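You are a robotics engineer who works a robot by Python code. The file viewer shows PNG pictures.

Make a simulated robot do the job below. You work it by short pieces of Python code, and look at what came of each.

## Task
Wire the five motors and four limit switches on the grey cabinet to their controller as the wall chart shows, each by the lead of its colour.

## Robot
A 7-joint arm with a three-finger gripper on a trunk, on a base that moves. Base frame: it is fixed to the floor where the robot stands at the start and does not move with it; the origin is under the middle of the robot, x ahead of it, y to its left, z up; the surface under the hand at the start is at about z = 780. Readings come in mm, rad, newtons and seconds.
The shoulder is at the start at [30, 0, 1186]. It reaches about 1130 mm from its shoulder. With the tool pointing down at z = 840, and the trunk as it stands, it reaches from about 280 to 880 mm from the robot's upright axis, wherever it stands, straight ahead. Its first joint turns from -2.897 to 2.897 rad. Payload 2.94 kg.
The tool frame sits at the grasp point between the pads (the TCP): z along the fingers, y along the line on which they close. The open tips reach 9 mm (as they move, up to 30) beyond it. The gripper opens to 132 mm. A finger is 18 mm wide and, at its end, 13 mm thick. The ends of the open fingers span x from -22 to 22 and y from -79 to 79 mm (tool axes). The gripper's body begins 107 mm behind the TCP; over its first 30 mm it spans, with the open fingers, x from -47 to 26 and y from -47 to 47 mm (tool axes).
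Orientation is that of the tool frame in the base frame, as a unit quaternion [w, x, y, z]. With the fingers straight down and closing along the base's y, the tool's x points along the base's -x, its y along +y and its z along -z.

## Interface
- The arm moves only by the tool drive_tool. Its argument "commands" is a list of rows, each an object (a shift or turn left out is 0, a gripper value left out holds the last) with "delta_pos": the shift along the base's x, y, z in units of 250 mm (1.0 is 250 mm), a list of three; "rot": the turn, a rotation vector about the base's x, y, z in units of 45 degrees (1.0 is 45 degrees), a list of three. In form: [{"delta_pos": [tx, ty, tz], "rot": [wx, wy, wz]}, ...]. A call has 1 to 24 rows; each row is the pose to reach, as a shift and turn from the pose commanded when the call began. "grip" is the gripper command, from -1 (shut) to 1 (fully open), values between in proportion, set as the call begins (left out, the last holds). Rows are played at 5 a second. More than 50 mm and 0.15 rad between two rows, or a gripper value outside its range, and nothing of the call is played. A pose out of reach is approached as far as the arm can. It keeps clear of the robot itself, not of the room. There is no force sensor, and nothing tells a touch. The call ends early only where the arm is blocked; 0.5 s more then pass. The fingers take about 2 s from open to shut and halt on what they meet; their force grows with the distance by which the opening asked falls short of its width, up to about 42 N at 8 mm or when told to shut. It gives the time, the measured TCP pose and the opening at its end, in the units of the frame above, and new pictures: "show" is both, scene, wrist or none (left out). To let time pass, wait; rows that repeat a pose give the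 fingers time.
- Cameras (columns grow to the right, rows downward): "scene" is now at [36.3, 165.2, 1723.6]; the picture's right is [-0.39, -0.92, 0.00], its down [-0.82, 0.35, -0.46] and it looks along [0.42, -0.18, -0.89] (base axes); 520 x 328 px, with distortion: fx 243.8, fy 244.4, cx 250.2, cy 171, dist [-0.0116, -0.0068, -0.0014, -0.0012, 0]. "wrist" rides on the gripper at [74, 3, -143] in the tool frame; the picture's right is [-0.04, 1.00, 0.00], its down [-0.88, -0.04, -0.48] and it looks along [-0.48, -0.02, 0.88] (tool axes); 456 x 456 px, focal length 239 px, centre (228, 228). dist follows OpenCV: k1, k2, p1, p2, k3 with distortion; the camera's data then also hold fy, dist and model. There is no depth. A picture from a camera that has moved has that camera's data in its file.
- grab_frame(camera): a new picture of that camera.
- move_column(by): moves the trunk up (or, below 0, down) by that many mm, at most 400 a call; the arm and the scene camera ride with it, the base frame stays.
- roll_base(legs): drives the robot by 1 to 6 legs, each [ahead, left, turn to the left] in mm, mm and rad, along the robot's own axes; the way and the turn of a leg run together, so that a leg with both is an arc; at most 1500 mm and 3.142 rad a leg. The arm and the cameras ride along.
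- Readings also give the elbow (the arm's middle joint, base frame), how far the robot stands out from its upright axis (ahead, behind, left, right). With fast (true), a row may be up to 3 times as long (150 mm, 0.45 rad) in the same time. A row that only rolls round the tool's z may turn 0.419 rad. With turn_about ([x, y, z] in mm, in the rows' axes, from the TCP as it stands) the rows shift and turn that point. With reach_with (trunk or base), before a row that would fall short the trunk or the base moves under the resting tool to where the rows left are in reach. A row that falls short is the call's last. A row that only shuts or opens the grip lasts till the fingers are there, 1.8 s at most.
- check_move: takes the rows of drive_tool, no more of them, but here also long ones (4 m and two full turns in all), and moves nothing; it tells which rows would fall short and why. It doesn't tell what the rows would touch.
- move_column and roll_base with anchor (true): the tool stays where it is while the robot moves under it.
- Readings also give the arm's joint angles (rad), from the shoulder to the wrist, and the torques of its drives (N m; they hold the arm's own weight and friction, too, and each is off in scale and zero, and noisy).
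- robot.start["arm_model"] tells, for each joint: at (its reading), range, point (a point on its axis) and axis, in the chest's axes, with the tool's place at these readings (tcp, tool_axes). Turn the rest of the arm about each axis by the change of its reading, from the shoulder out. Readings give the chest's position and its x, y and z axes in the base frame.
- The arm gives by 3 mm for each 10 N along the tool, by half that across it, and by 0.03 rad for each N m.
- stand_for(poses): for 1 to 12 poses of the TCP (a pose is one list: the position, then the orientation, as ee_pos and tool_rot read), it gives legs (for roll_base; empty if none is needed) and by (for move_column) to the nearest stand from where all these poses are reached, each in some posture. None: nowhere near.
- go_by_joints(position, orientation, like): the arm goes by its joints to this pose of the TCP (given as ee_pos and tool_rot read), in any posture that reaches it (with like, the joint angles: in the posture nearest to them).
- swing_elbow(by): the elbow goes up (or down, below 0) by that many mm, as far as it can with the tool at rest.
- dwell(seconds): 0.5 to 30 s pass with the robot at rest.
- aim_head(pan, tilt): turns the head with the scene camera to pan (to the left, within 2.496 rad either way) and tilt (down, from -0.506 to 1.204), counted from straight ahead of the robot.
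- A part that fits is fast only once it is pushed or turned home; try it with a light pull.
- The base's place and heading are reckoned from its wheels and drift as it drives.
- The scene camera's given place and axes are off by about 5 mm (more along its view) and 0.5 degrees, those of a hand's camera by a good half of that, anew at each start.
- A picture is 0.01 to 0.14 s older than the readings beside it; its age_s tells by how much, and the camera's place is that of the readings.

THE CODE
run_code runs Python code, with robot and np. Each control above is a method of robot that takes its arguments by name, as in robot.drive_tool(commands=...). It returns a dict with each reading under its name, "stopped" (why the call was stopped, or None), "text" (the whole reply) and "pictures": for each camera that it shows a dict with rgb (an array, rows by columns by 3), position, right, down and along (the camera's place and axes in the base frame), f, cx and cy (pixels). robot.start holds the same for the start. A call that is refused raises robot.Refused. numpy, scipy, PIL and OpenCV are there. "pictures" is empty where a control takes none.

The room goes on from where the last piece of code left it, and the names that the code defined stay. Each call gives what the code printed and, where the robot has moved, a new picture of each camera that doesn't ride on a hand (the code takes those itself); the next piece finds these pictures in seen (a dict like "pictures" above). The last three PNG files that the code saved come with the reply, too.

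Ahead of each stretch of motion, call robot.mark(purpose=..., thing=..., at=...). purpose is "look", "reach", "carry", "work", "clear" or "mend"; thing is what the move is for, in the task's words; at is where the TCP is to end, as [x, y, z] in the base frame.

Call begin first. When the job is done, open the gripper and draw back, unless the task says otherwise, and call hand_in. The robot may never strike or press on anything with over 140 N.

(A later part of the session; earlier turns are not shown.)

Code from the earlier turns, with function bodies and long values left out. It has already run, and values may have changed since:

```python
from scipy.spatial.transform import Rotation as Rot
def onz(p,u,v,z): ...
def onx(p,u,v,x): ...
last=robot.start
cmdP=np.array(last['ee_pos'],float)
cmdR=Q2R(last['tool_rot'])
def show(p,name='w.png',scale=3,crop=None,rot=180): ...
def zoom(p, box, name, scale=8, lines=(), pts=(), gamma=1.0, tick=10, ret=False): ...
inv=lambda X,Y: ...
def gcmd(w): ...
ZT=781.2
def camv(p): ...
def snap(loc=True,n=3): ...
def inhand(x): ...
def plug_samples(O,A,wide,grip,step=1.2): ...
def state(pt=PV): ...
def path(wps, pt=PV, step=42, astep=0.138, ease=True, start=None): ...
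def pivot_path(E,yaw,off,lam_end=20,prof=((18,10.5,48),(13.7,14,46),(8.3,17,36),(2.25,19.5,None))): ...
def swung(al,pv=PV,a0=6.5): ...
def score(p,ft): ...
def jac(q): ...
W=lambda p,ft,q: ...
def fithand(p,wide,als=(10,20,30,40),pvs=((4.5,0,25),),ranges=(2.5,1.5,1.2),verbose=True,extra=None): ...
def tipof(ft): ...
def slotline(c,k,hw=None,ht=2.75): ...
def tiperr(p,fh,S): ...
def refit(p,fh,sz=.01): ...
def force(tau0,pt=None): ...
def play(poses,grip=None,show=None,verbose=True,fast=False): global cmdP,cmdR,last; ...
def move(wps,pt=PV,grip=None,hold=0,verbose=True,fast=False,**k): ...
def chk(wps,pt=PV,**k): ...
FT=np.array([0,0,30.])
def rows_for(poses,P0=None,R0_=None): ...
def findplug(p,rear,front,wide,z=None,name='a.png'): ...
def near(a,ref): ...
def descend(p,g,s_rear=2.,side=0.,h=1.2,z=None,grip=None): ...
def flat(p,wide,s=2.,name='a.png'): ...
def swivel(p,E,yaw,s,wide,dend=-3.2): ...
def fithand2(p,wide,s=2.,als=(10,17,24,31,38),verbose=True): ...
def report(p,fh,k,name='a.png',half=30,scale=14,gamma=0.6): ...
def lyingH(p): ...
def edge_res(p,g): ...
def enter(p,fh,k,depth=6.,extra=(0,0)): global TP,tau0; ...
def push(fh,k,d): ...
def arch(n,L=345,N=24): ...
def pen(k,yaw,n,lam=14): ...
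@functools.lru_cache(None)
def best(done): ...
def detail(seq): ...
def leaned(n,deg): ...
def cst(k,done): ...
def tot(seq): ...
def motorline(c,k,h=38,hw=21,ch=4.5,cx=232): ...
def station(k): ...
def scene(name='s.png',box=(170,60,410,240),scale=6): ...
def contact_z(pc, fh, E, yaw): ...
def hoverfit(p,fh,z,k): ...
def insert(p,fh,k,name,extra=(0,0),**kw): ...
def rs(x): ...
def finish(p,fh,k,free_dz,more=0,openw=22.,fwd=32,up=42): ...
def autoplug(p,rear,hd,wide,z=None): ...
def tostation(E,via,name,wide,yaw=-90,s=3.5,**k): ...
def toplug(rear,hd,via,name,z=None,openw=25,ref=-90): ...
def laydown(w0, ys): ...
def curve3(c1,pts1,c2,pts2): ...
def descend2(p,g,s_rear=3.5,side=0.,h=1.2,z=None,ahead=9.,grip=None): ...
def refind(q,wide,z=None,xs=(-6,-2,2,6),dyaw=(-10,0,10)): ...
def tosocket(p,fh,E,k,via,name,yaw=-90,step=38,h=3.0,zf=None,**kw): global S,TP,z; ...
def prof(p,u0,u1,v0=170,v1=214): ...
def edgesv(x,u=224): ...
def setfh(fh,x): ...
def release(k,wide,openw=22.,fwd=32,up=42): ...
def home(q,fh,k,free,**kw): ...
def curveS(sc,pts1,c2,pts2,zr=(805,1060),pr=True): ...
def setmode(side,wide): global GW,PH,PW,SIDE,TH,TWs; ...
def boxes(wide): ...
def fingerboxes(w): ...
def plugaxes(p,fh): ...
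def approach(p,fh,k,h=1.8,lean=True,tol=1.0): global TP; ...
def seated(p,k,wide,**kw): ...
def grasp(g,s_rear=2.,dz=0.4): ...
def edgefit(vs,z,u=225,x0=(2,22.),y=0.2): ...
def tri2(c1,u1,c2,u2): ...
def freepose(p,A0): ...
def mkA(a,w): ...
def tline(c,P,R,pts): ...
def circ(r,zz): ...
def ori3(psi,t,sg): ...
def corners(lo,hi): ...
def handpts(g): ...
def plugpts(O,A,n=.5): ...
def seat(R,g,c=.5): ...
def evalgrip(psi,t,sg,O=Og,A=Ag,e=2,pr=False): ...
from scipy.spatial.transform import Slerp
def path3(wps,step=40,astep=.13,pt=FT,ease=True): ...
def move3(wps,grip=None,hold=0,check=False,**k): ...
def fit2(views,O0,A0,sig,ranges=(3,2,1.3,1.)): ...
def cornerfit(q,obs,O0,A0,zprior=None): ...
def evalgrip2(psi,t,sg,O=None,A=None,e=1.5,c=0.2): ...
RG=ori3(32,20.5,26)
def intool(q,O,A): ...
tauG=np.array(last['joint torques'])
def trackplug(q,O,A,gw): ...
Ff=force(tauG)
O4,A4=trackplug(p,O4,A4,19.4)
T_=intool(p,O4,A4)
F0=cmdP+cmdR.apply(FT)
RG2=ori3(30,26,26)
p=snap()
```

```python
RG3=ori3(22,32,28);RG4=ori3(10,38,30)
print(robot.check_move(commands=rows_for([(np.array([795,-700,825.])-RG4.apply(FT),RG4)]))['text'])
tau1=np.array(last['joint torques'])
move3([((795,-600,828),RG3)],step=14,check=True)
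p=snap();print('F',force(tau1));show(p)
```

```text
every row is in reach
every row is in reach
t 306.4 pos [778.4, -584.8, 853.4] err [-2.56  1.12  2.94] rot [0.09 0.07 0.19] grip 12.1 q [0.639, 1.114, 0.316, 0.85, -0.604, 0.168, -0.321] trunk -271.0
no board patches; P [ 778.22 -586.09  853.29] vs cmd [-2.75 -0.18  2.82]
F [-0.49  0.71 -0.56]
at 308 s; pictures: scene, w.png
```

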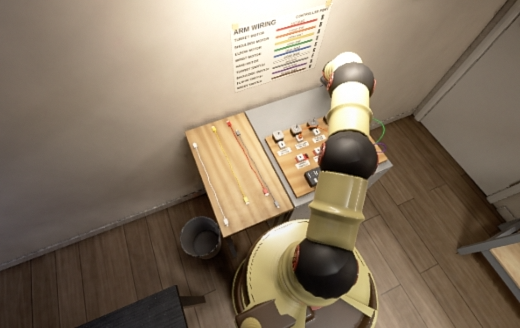

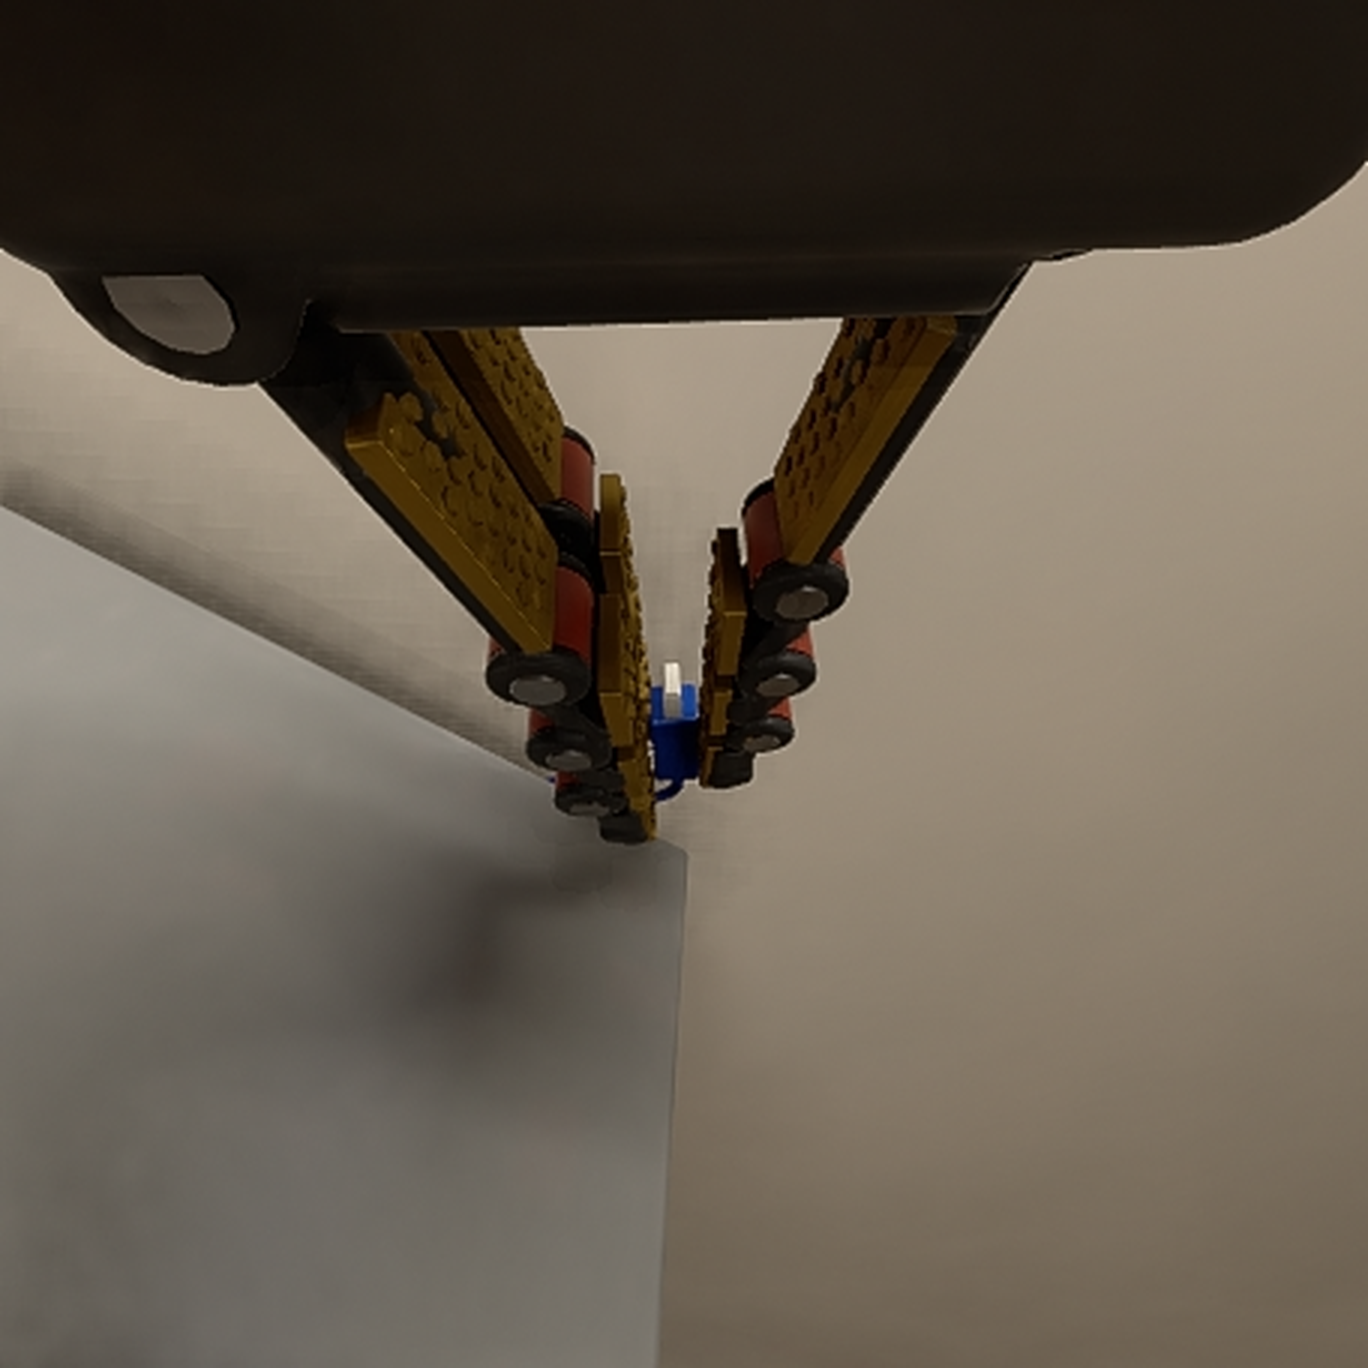

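```python
print(onz(camv(p),*inv(552,778),ZT))
tau1=np.array(last['joint torques'])
move3([((797,-668,815),ori3(14,36,29))],step=14,check=True)
p=snap();print('F',force(tau1));show(p)
```

```text
[ 819.63 -583.61  781.2 ]
every row is in reach
t 310.9 pos [780.8, -653.8, 838.2] err [-0.78 -0.34  1.97] rot [0.05 0.17 0.16] grip 12.1 q [0.709, 1.335, 0.096, 0.784, -0.22, 0.141, -0.585] trunk -271.0
no board patches; P [ 780.82 -653.26  838.12] vs cmd [-0.76  0.19  1.9 ]
F [-1.11  1.09 -0.47]
at 312 s; pictures: scene, w.png
```

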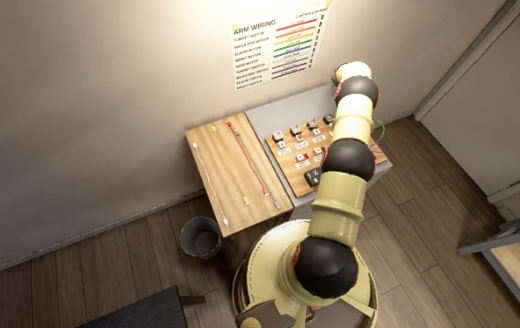

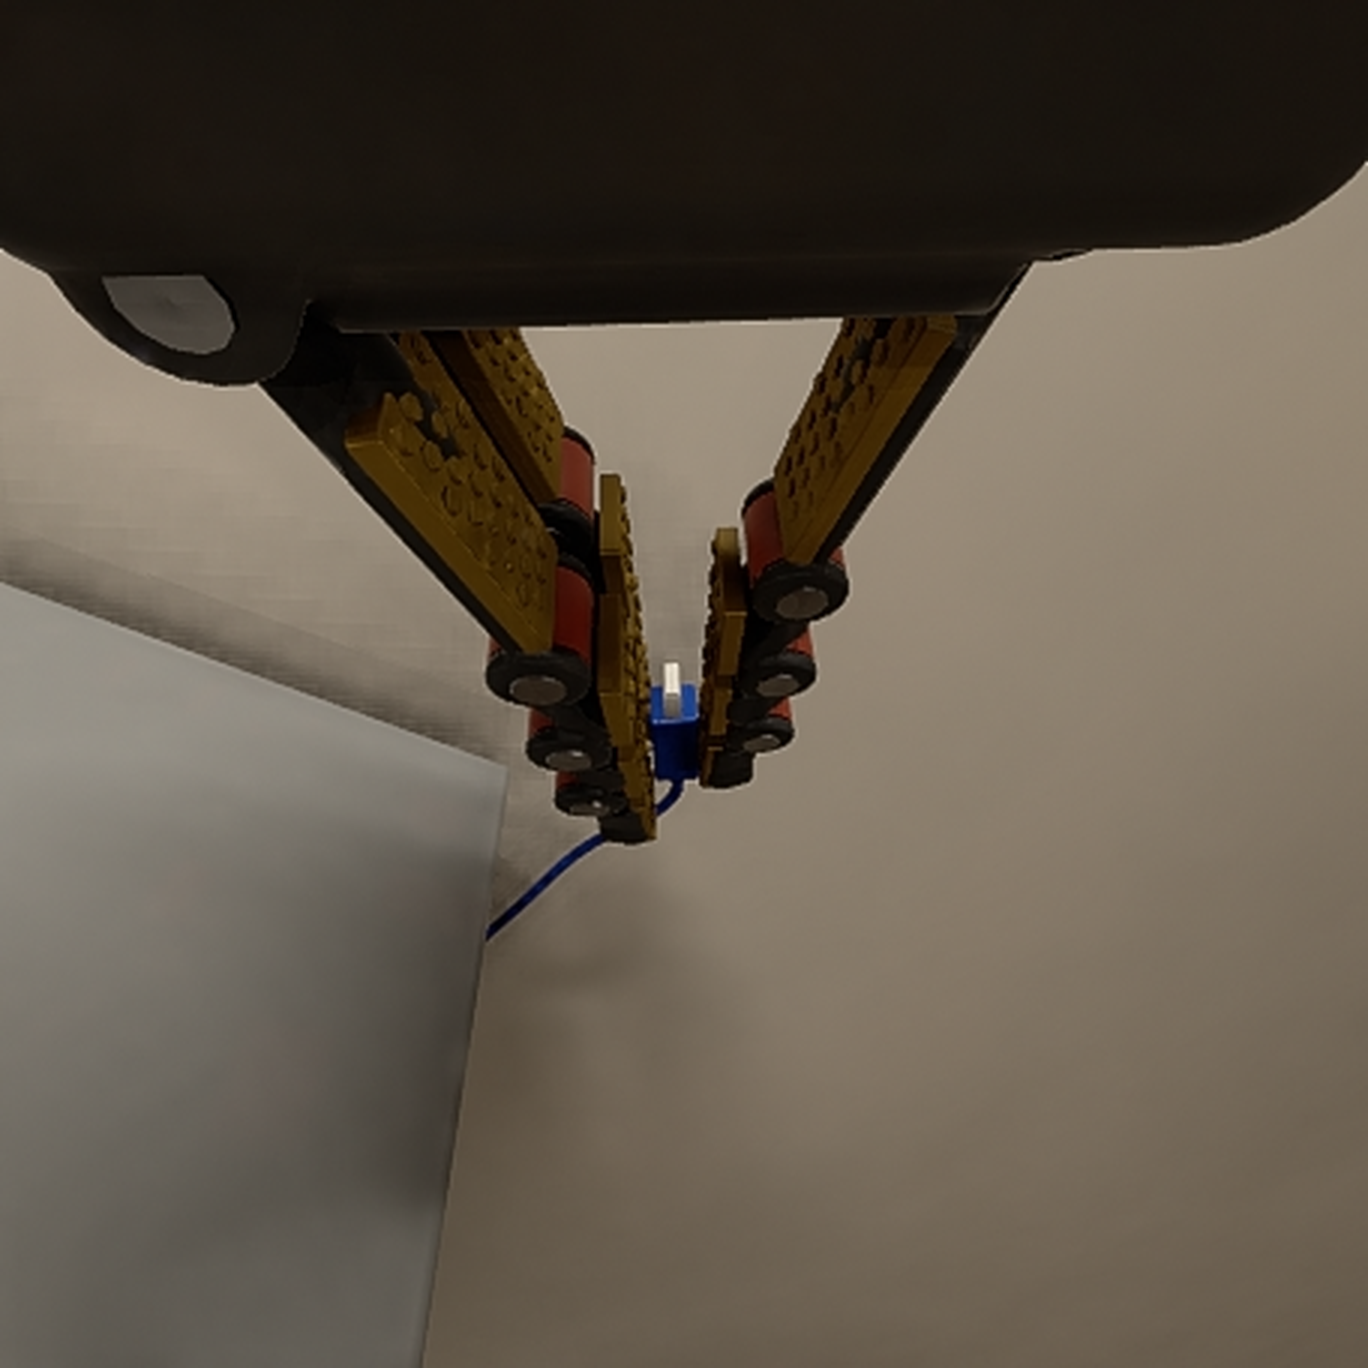

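```python
c=camv(p)
for uv in((600,838),(545,882),(488,938)): print(onx(c,*inv(*uv),808))
tau1=np.array(last['joint torques'])
R5=ori3(4,32,24)
move3([((780,-712,825),ori3(8,37,30)),((715,-718,900),R5)],step=18,check=True)
p=snap();print('F',force(tau1));show(p);sc=scene(box=(300,20,440,160),scale=8)
```

```text
[ 808.   -667.43  775.15]
[ 808.   -660.27  752.56]
[ 808.   -654.19  723.29]
every row is in reach
t 314.2 pos [700.4, -707.3, 925.6] err [-0.08 -1.5   2.36] rot [ 0.18 -0.09 -0.12] grip 12.1 q [0.836, 1.155, 0.091, 0.901, 0.283, 0.319, -1.019] trunk -271.0
no board patches; P [ 700.38 -707.18  926.13] vs cmd [-0.1  -1.39  2.89]
F [ 0.37 -0.9  -0.18]
at 314 s; pictures: scene, w.png, s.png
```

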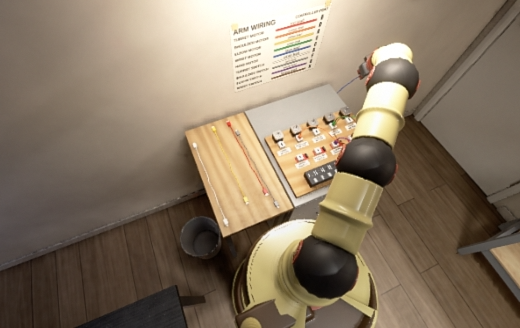

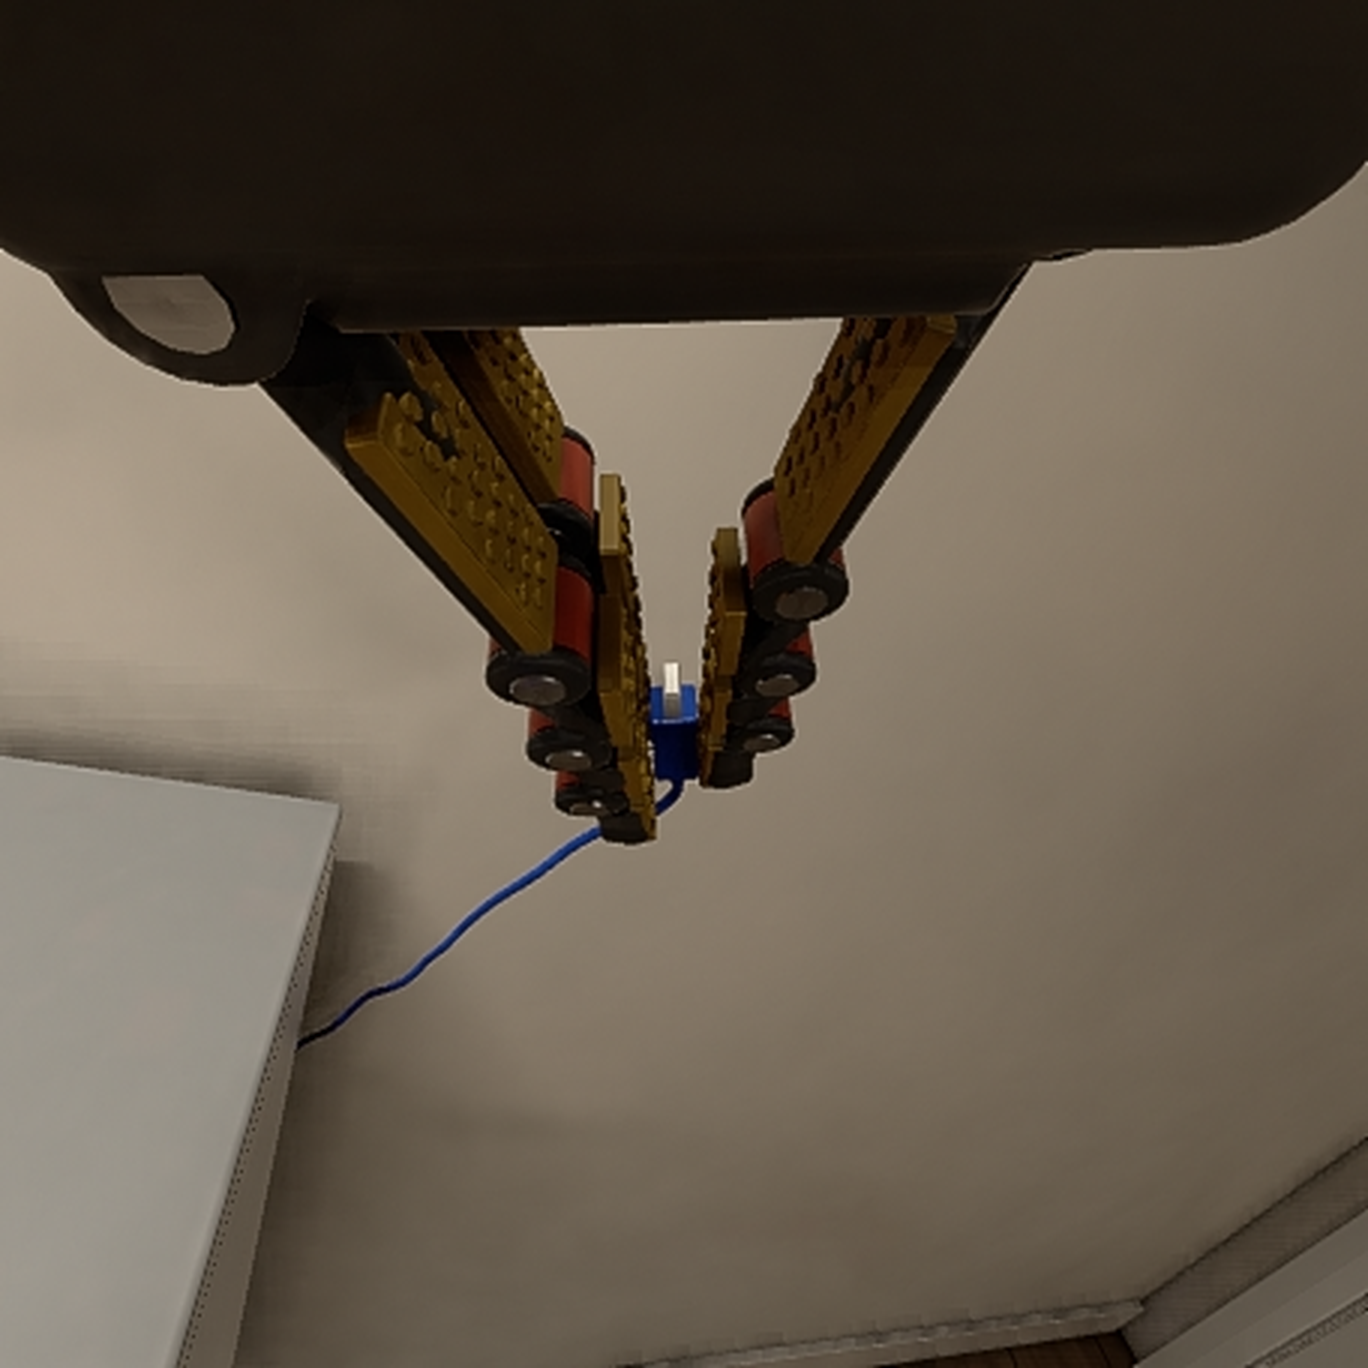

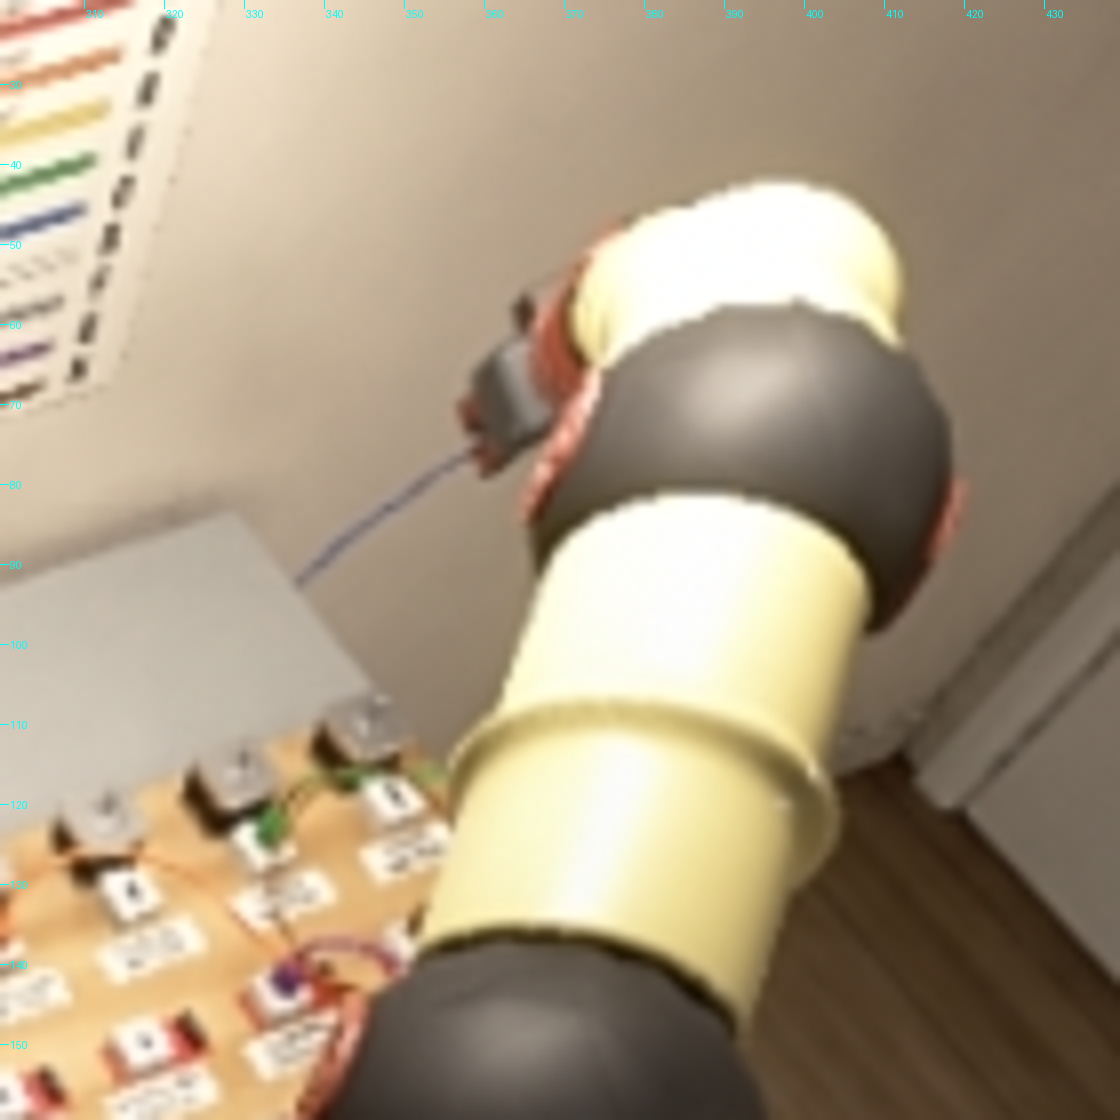

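```python
c=camv(p)
wpts=[(680,785),(660,810),(600,832),(560,855),(500,897),(450,940),(405,980),(370,995),(335,1025),(298,1046)]
CB=curveS(sc,[(358,76.5),(352,80),(347,83.7),(342,87.7),(337,92.3)],c,wpts,zr=(560,920))
for xx in (810,818,826): print(xx,onx(c,*inv(298,1046),xx),onx(c,*inv(335,858),xx),onx(c,*inv(235,1365),xx))
boot=p['Pv']+p['Rv'].apply([0,0,44]);print('boot',boot)
show(p,'a.png',scale=8,crop=(290,80,390,200))
```

```text
(358, 76.5) [ 728. -724.  872.] 0.2
(352, 80) [ 743. -711.  842.] 0.0
(347, 83.7) [ 755. -701.  811.] 0.1
(342, 87.7) [ 767. -692.  775.] 0.2
(337, 92.3) [ 777. -681.  736.] 0.1
810 [ 810.   -639.51  630.07] [ 810.   -639.14  758.56] [ 810.   -640.48  252.19]
818 [ 818.   -639.06  617.74] [ 818.   -638.68  750.52] [ 818.   -640.06  227.27]
826 [ 826.   -638.62  605.42] [ 826.   -638.21  742.48] [ 826.   -639.65  202.35]
boot [ 721.69 -725.03  892.02]
at 314 s; pictures: a.png
```

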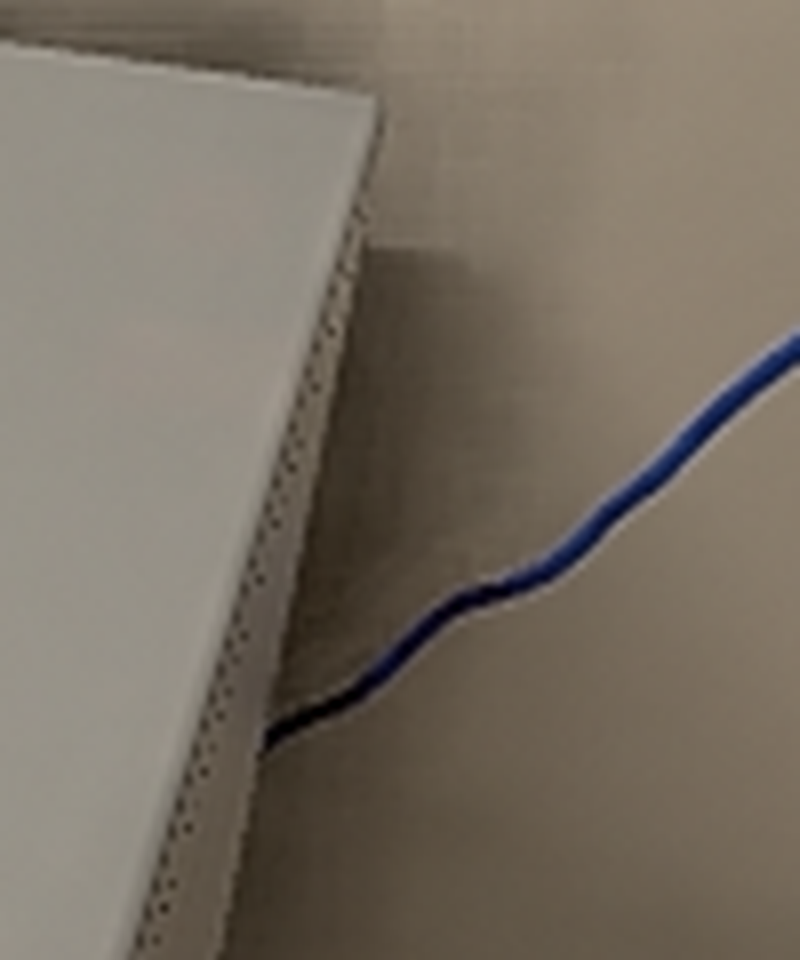

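```python
R6=ori3(4,42,32)
for P_ in ([800,-725,880],[800,-735,960],[798,-735,1020]): print(robot.check_move(commands=rows_for([(np.array(P_,float)-R6.apply(FT),R6)]))['text'])
move3([((800,-725,895),R6)],step=20)
tau1=np.array(last['joint torques'])
def creep(d,n,lim=5.):
    global tau1
    for i in range(n):
        e0=np.array(last['ee_pos'])-cmdP;t0=np.array(last['joint torques'])
        play([(cmdP+d,cmdR)],verbose=False);F_=force(tau1);print(i,np.round(F_,1),np.round(np.array(last['ee_pos'])-cmdP,1),last['grip_width'])
        if np.linalg.norm(F_)>lim: print('force');return False
    return True
p=snap();show(p)
```

```text
every row is in reach
every row is in reach
every row is in reach
t 315.8 pos [781.9, -710.5, 914.7] err [-1.08 -1.4   0.79] rot [-0.06 -0.15  0.2 ] grip 12.1 q [0.761, 1.316, 0.045, 0.759, 0.099, 0.126, -0.707] trunk -271.0
no board patches; P [ 781.34 -709.93  914.5 ] vs cmd [-1.63 -0.83  0.59]
at 316 s; pictures: scene, w.png
```

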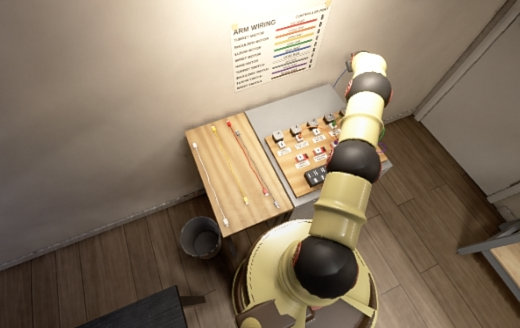

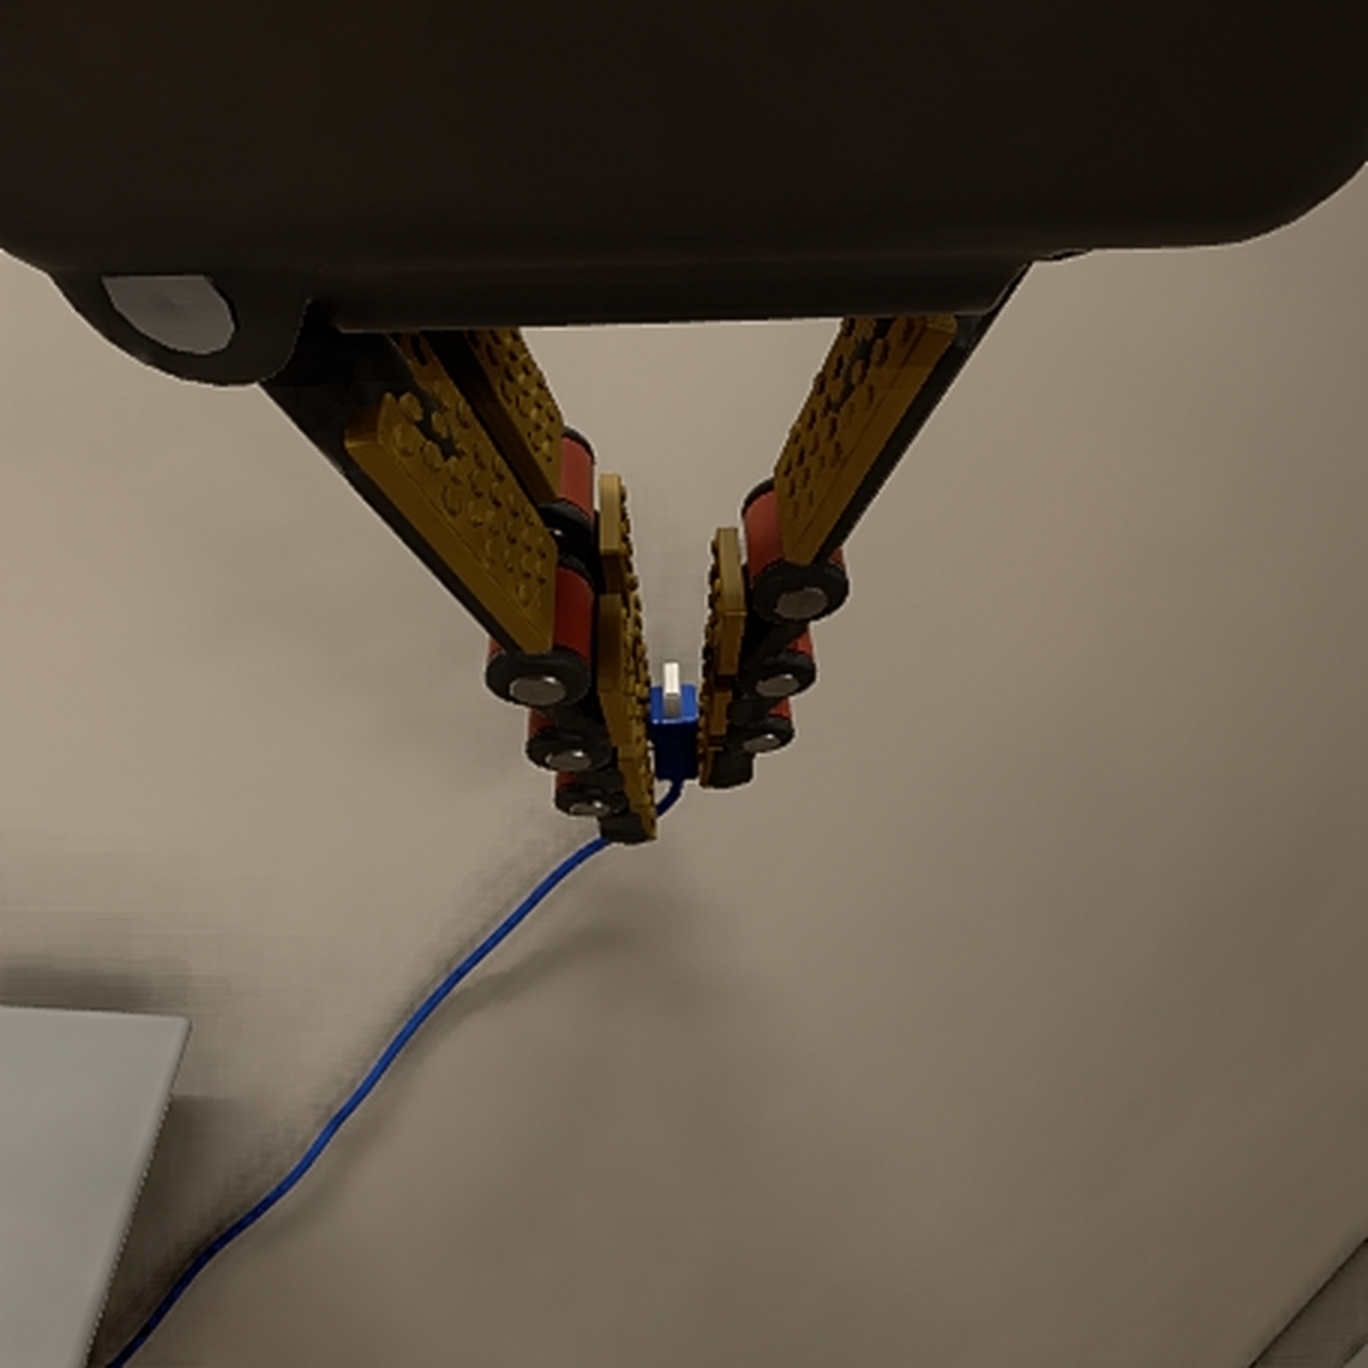

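```python
c=camv(p)
for uv in((600,842),(450,980),(290,1182),(200,1265),(112,1366)): print(onx(c,*inv(*uv),820))
ok=creep(np.array([0,-3.,7.5]),9)
p=snap();show(p);sc=scene(box=(300,20,440,160),scale=8)
```

```text
[ 820.   -727.08  854.8 ]
[ 820.   -700.67  799.11]
[ 820.   -678.14  715.4 ]
[ 820.   -661.34  679.7 ]
[ 820.   -646.62  634.45]
0 [-0.3 -0.1 -0.3] [-2.  -0.1 -1.2] 12.1
1 [-0.7  0.7  0.5] [ 0.1 -0.7  1.3] 12.1
2 [ 0.  -0.3 -0.2] [-1.6 -1.7  2. ] 12.1
3 [-0.4  0.3 -0.4] [-1.9 -1.4  2. ] 12.1
4 [-0.3  0.5 -0. ] [-0.6 -1.6  1. ] 12.1
5 [ 0.9 -0.9 -1.3] [-2.3 -1.7  2.1] 12.1
6 [ 0.6 -0.1 -0.7] [-2.4 -0.3  2.4] 12.1
7 [ 0.9 -0.5 -1.2] [-1.5 -0.8  2.6] 12.1
8 [ 0.7 -0.7 -1.2] [-2.7  0.6  2.5] 12.1
no board patches; P [ 780.53 -734.98  983.44] vs cmd [-2.45  1.12  2.03]
at 324 s; pictures: scene, w.png, s.png
```

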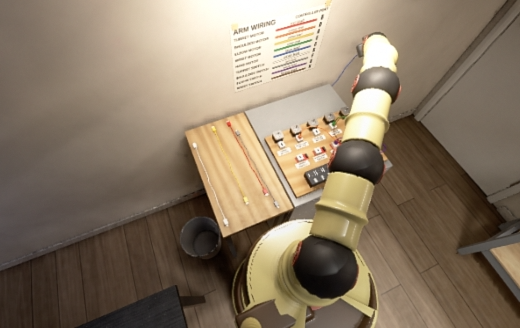

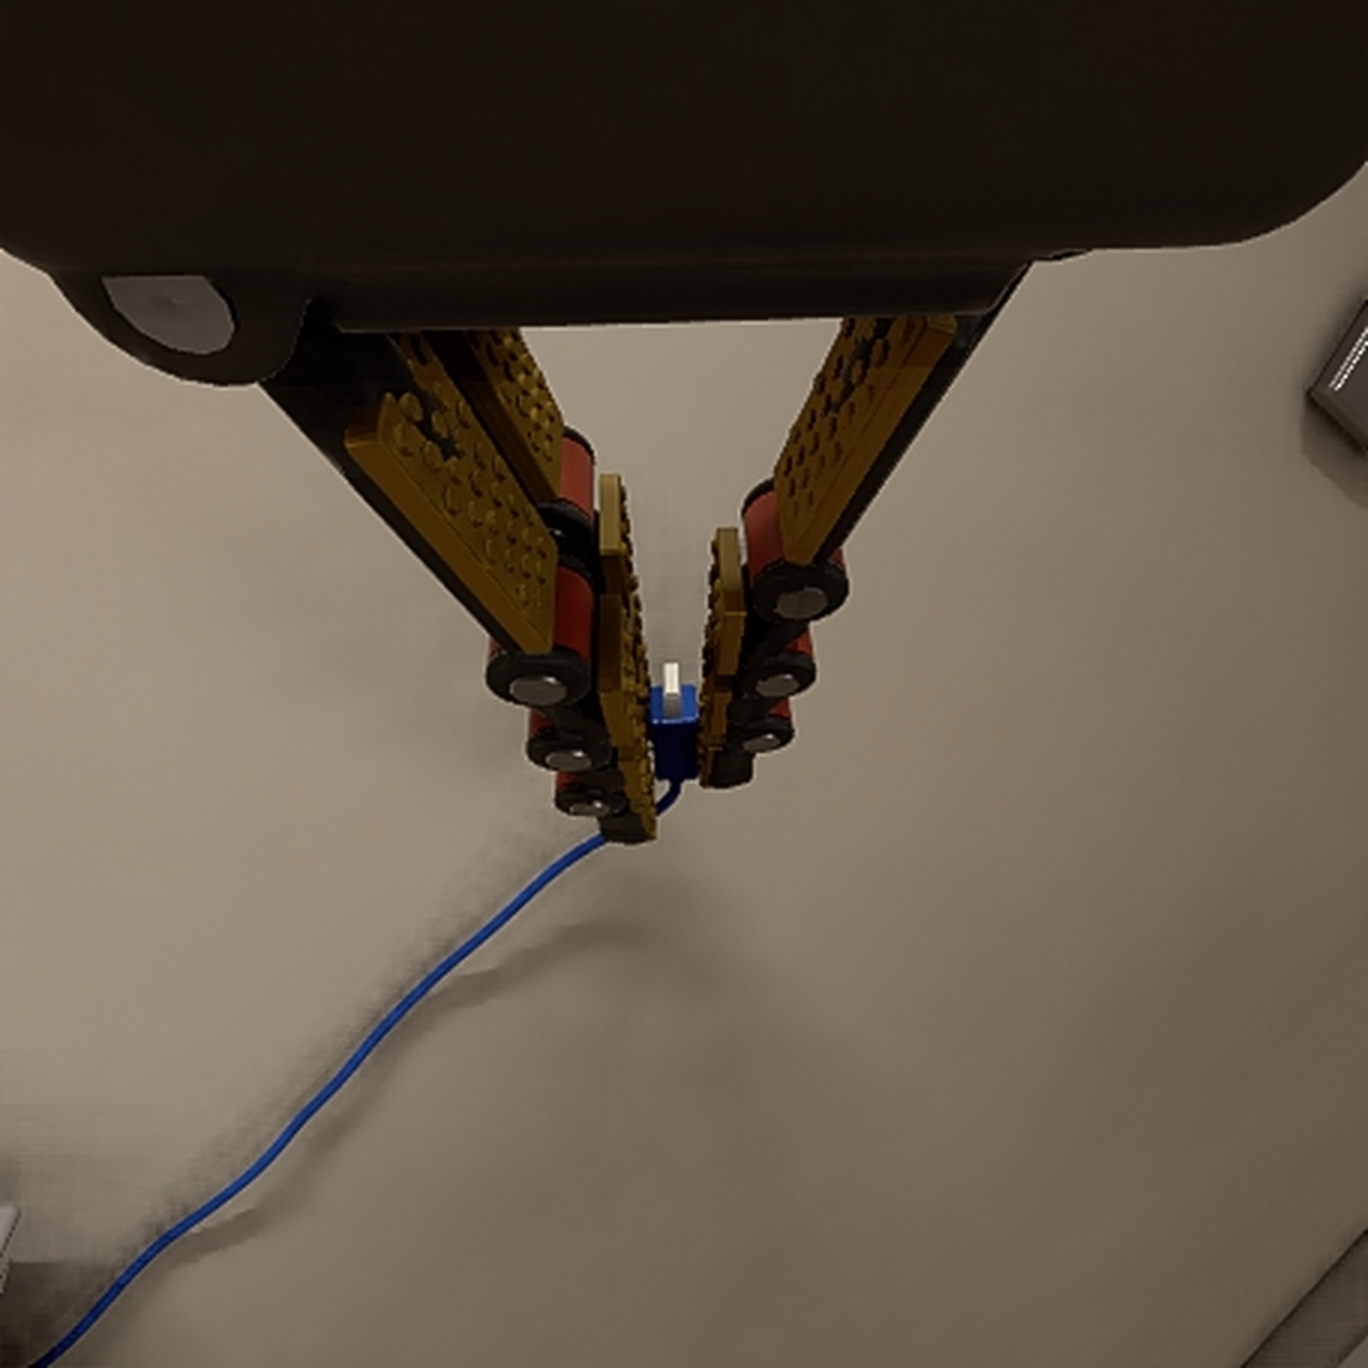

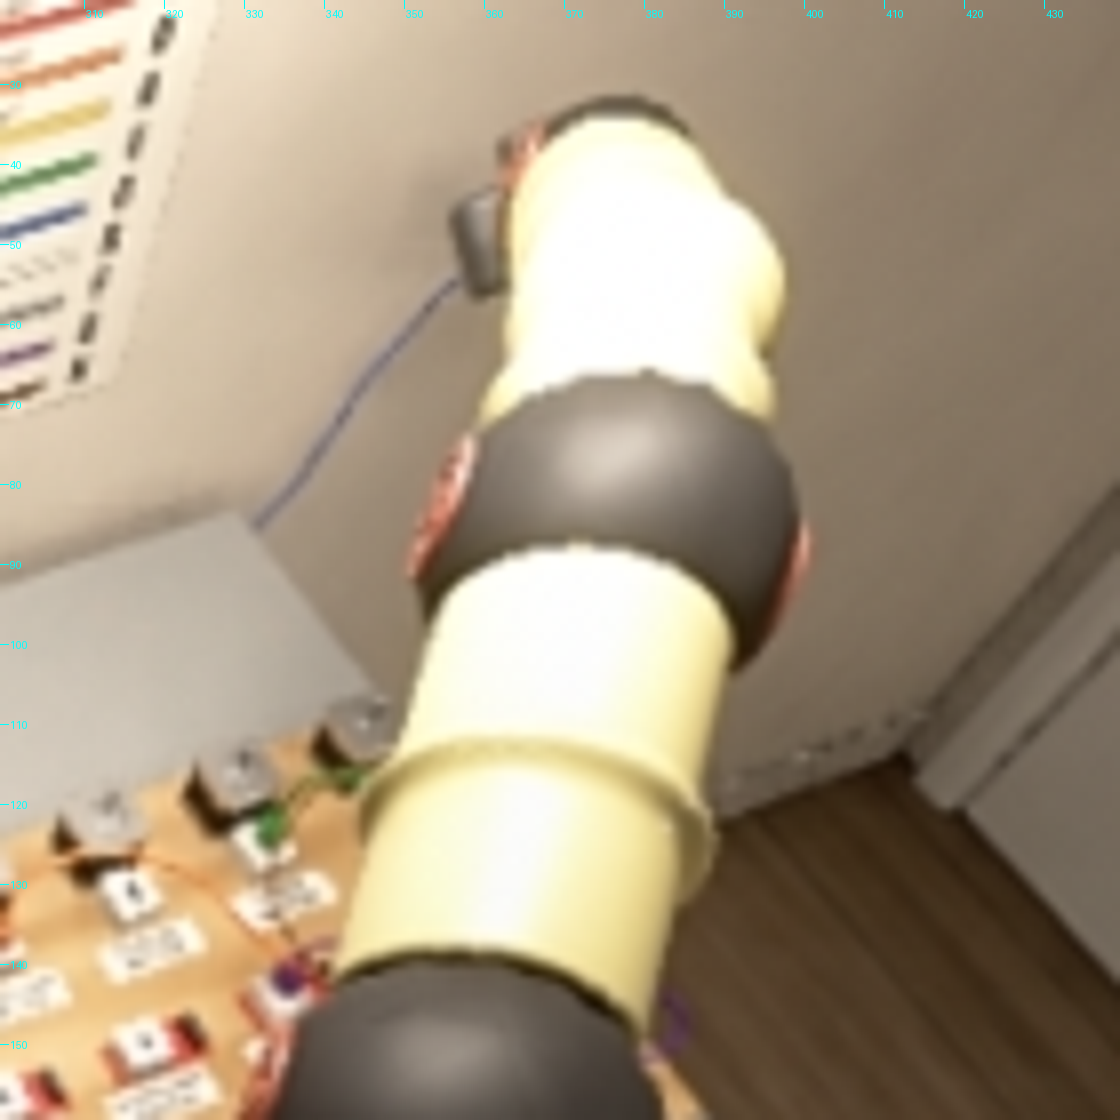

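```python
c=camv(p)
Q_=[p['Pv']+p['Rv'].apply([0,0,44])]+[onx(c,*inv(*uv),821) for uv in((600,840),(430,980),(240,1182),(130,1275),(35,1366))]
for q in Q_: print(q)
L_=sum(np.linalg.norm(Q_[i+1]-Q_[i]) for i in range(5));d_=(Q_[-1]-Q_[-3])/np.linalg.norm(Q_[-1]-Q_[-3]);print(L_,Q_[-1]+d_*(350-L_),Q_[-1]+d_*(387-L_))
F0=cmdP+cmdR.apply(FT)
for dd in ([0,-40,20],[0,-60,30],[0,-30,60]): print(robot.check_move(commands=rows_for([(cmdP+dd,cmdR)]))['text'])
```

```text
[ 805.62 -758.16  955.7 ]
[ 821.   -752.74  923.23]
[ 821.   -720.52  865.53]
[ 821.   -689.26  782.09]
[ 821.   -668.24  743.  ]
[ 821.   -650.9   704.01]
278.57649405571095 [ 821.   -619.41  639.91] [ 821.  -603.1  606.7]
would fall short: row 1 (row 1: the arm is stretched; short by 6.0 mm and 0.0 rad; no clear posture reaches the last pose from here; it does with the base 100.0 mm ahead and 0.0 to the left; with reach_with the robot looks for a place from which the rows are in reach)
would fall short: row 1 (row 1: the arm is stretched; short by 29.0 mm and 0.0 rad; no clear posture reaches the last pose from here; it does with the base 71.0 mm ahead and -71.0 to the left; with reach_with the robot looks for a place from which the rows are in reach)
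every row is in reach
at 324 s; pictures: scene
```

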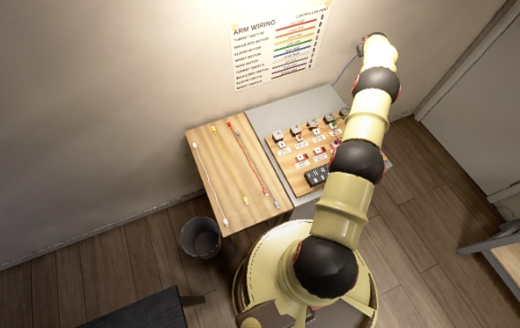

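```python
F0=cmdP+cmdR.apply(FT);R7=ori3(4,49,40);F1=np.array([797,-796,1040.]);print(F0)
r=robot.check_move(commands=rows_for([(F1-R7.apply(FT),R7)]));print(r['text'])
if 'every row' in r['text']:
    sl=Slerp([0,1],Rot.concatenate([cmdR,R7]));tau1=np.array(last['joint torques'])
    for i in range(1,12):
        u=i/11;tp=np.array(last['joint torques']);play([(F0+(F1-F0)*u-sl(u).apply(FT),sl(u))],verbose=False)
        F_=force(tp);F2=force(tau1);print(i,np.round(F_,1),np.round(F2,1),np.round(np.array(last['ee_pos'])-cmdP,1))
        if np.linalg.norm(F_)>4.5 or np.linalg.norm(F2)>9: print('force');break
    p=snap();show(p);sc=scene(box=(300,10,440,150),scale=8)
```

```text
[ 800.  -752.   962.5]
every row is in reach
1 [ 1.2 -0.5 -1. ] [ 1.2 -0.5 -1. ] [-1.5  1.3  2.1]
2 [-1.5  1.1  0.9] [-0.3  0.6 -0.1] [-0.7 -1.2  2.2]
3 [-0.3 -0.4  0.4] [-0.5  0.2  0.3] [-1.  -1.2  2.4]
4 [-0.3  0.4  0.1] [-0.9  0.6  0.4] [-2.1 -0.3  2.7]
5 [ 1.4 -0.2 -1. ] [ 0.5  0.4 -0.6] [-0.9  0.4  1. ]
6 [-0.9  0.5  0.8] [-0.4  0.9  0.2] [-2.1 -0.4  2.8]
7 [ 0.9 -0.6 -0.8] [ 0.5  0.3 -0.6] [-1.7 -0.7  1.6]
8 [ 0.3 -0.8 -0.2] [ 0.8 -0.5 -0.7] [-1.5  0.4  1.7]
9 [-0.2  0.4 -0.1] [ 0.7 -0.1 -0.8] [-2.9  0.1  2.8]
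10 [-2.7  2.9  1.7] [-2.   2.8  0.9] [-0.3 -2.   2.6]
11 [ 0.3 -0.7 -0.5] [-1.8  2.2  0.5] [-2.   0.   0.9]
no board patches; P [ 777.25 -776.05 1056.39] vs cmd [-2.41  0.66  1.31]
at 332 s; pictures: scene, w.png, s.png
```

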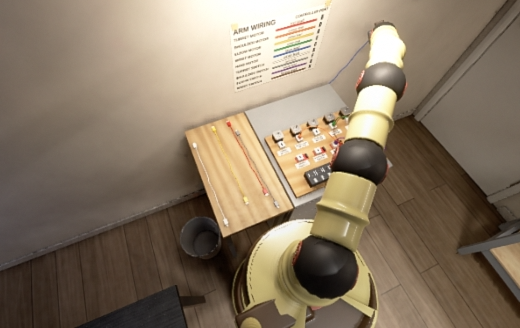

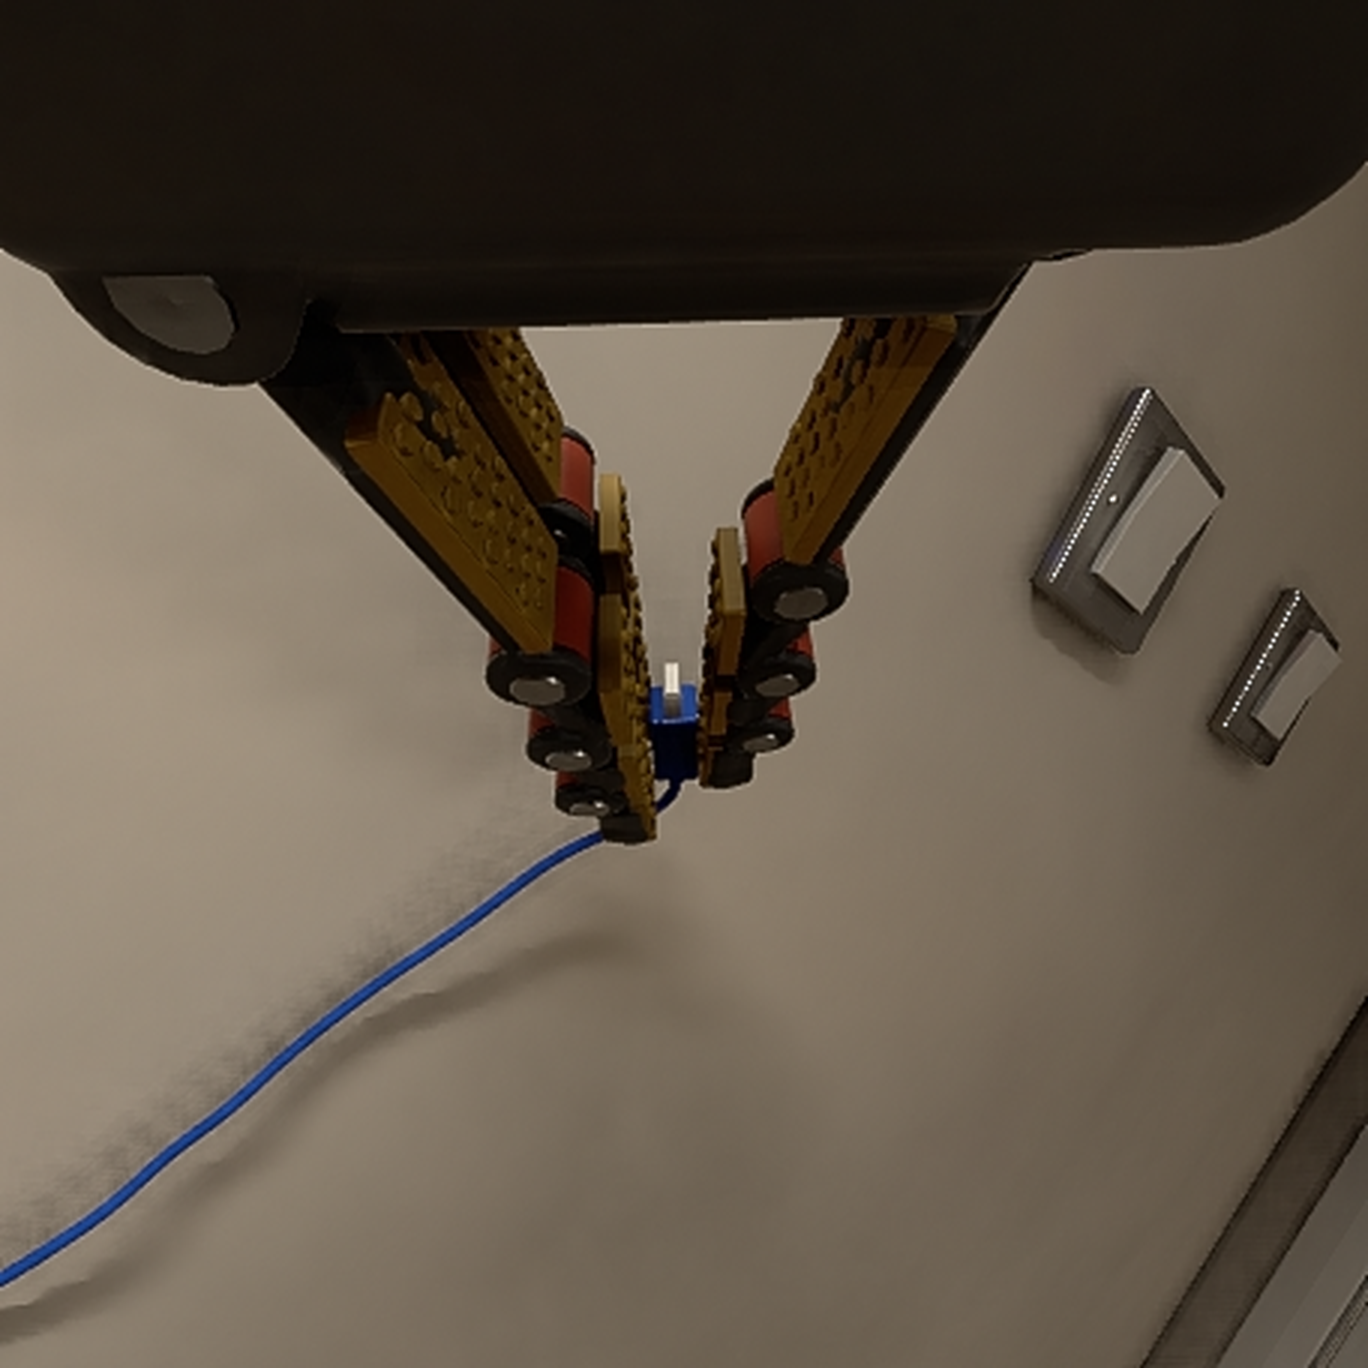

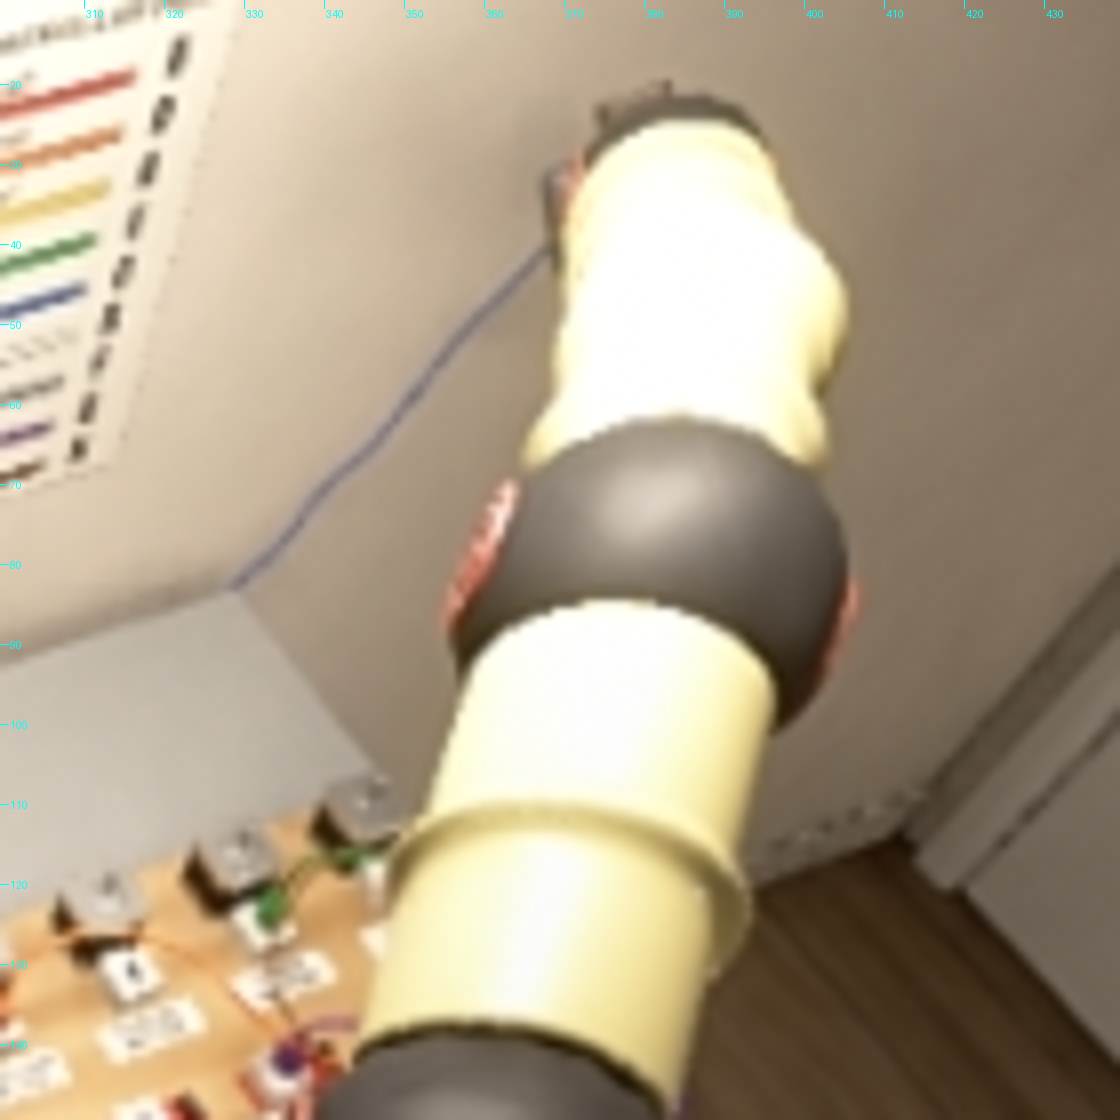

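```python
import inspect
r=robot.grab_frame(camera='wrist')
print(r['text'])
from PIL import Image
Image.fromarray(r['pictures']['wrist']['rgb']).resize((912,912),Image.LANCZOS).save('a.png')
r2=robot.grab_frame(camera='scene')
Image.fromarray(r2['pictures']['scene']['rgb']).resize((1560,984),Image.LANCZOS).save('b.png')
```

```text
taken
at 332 s; pictures: a.png, b.png
```

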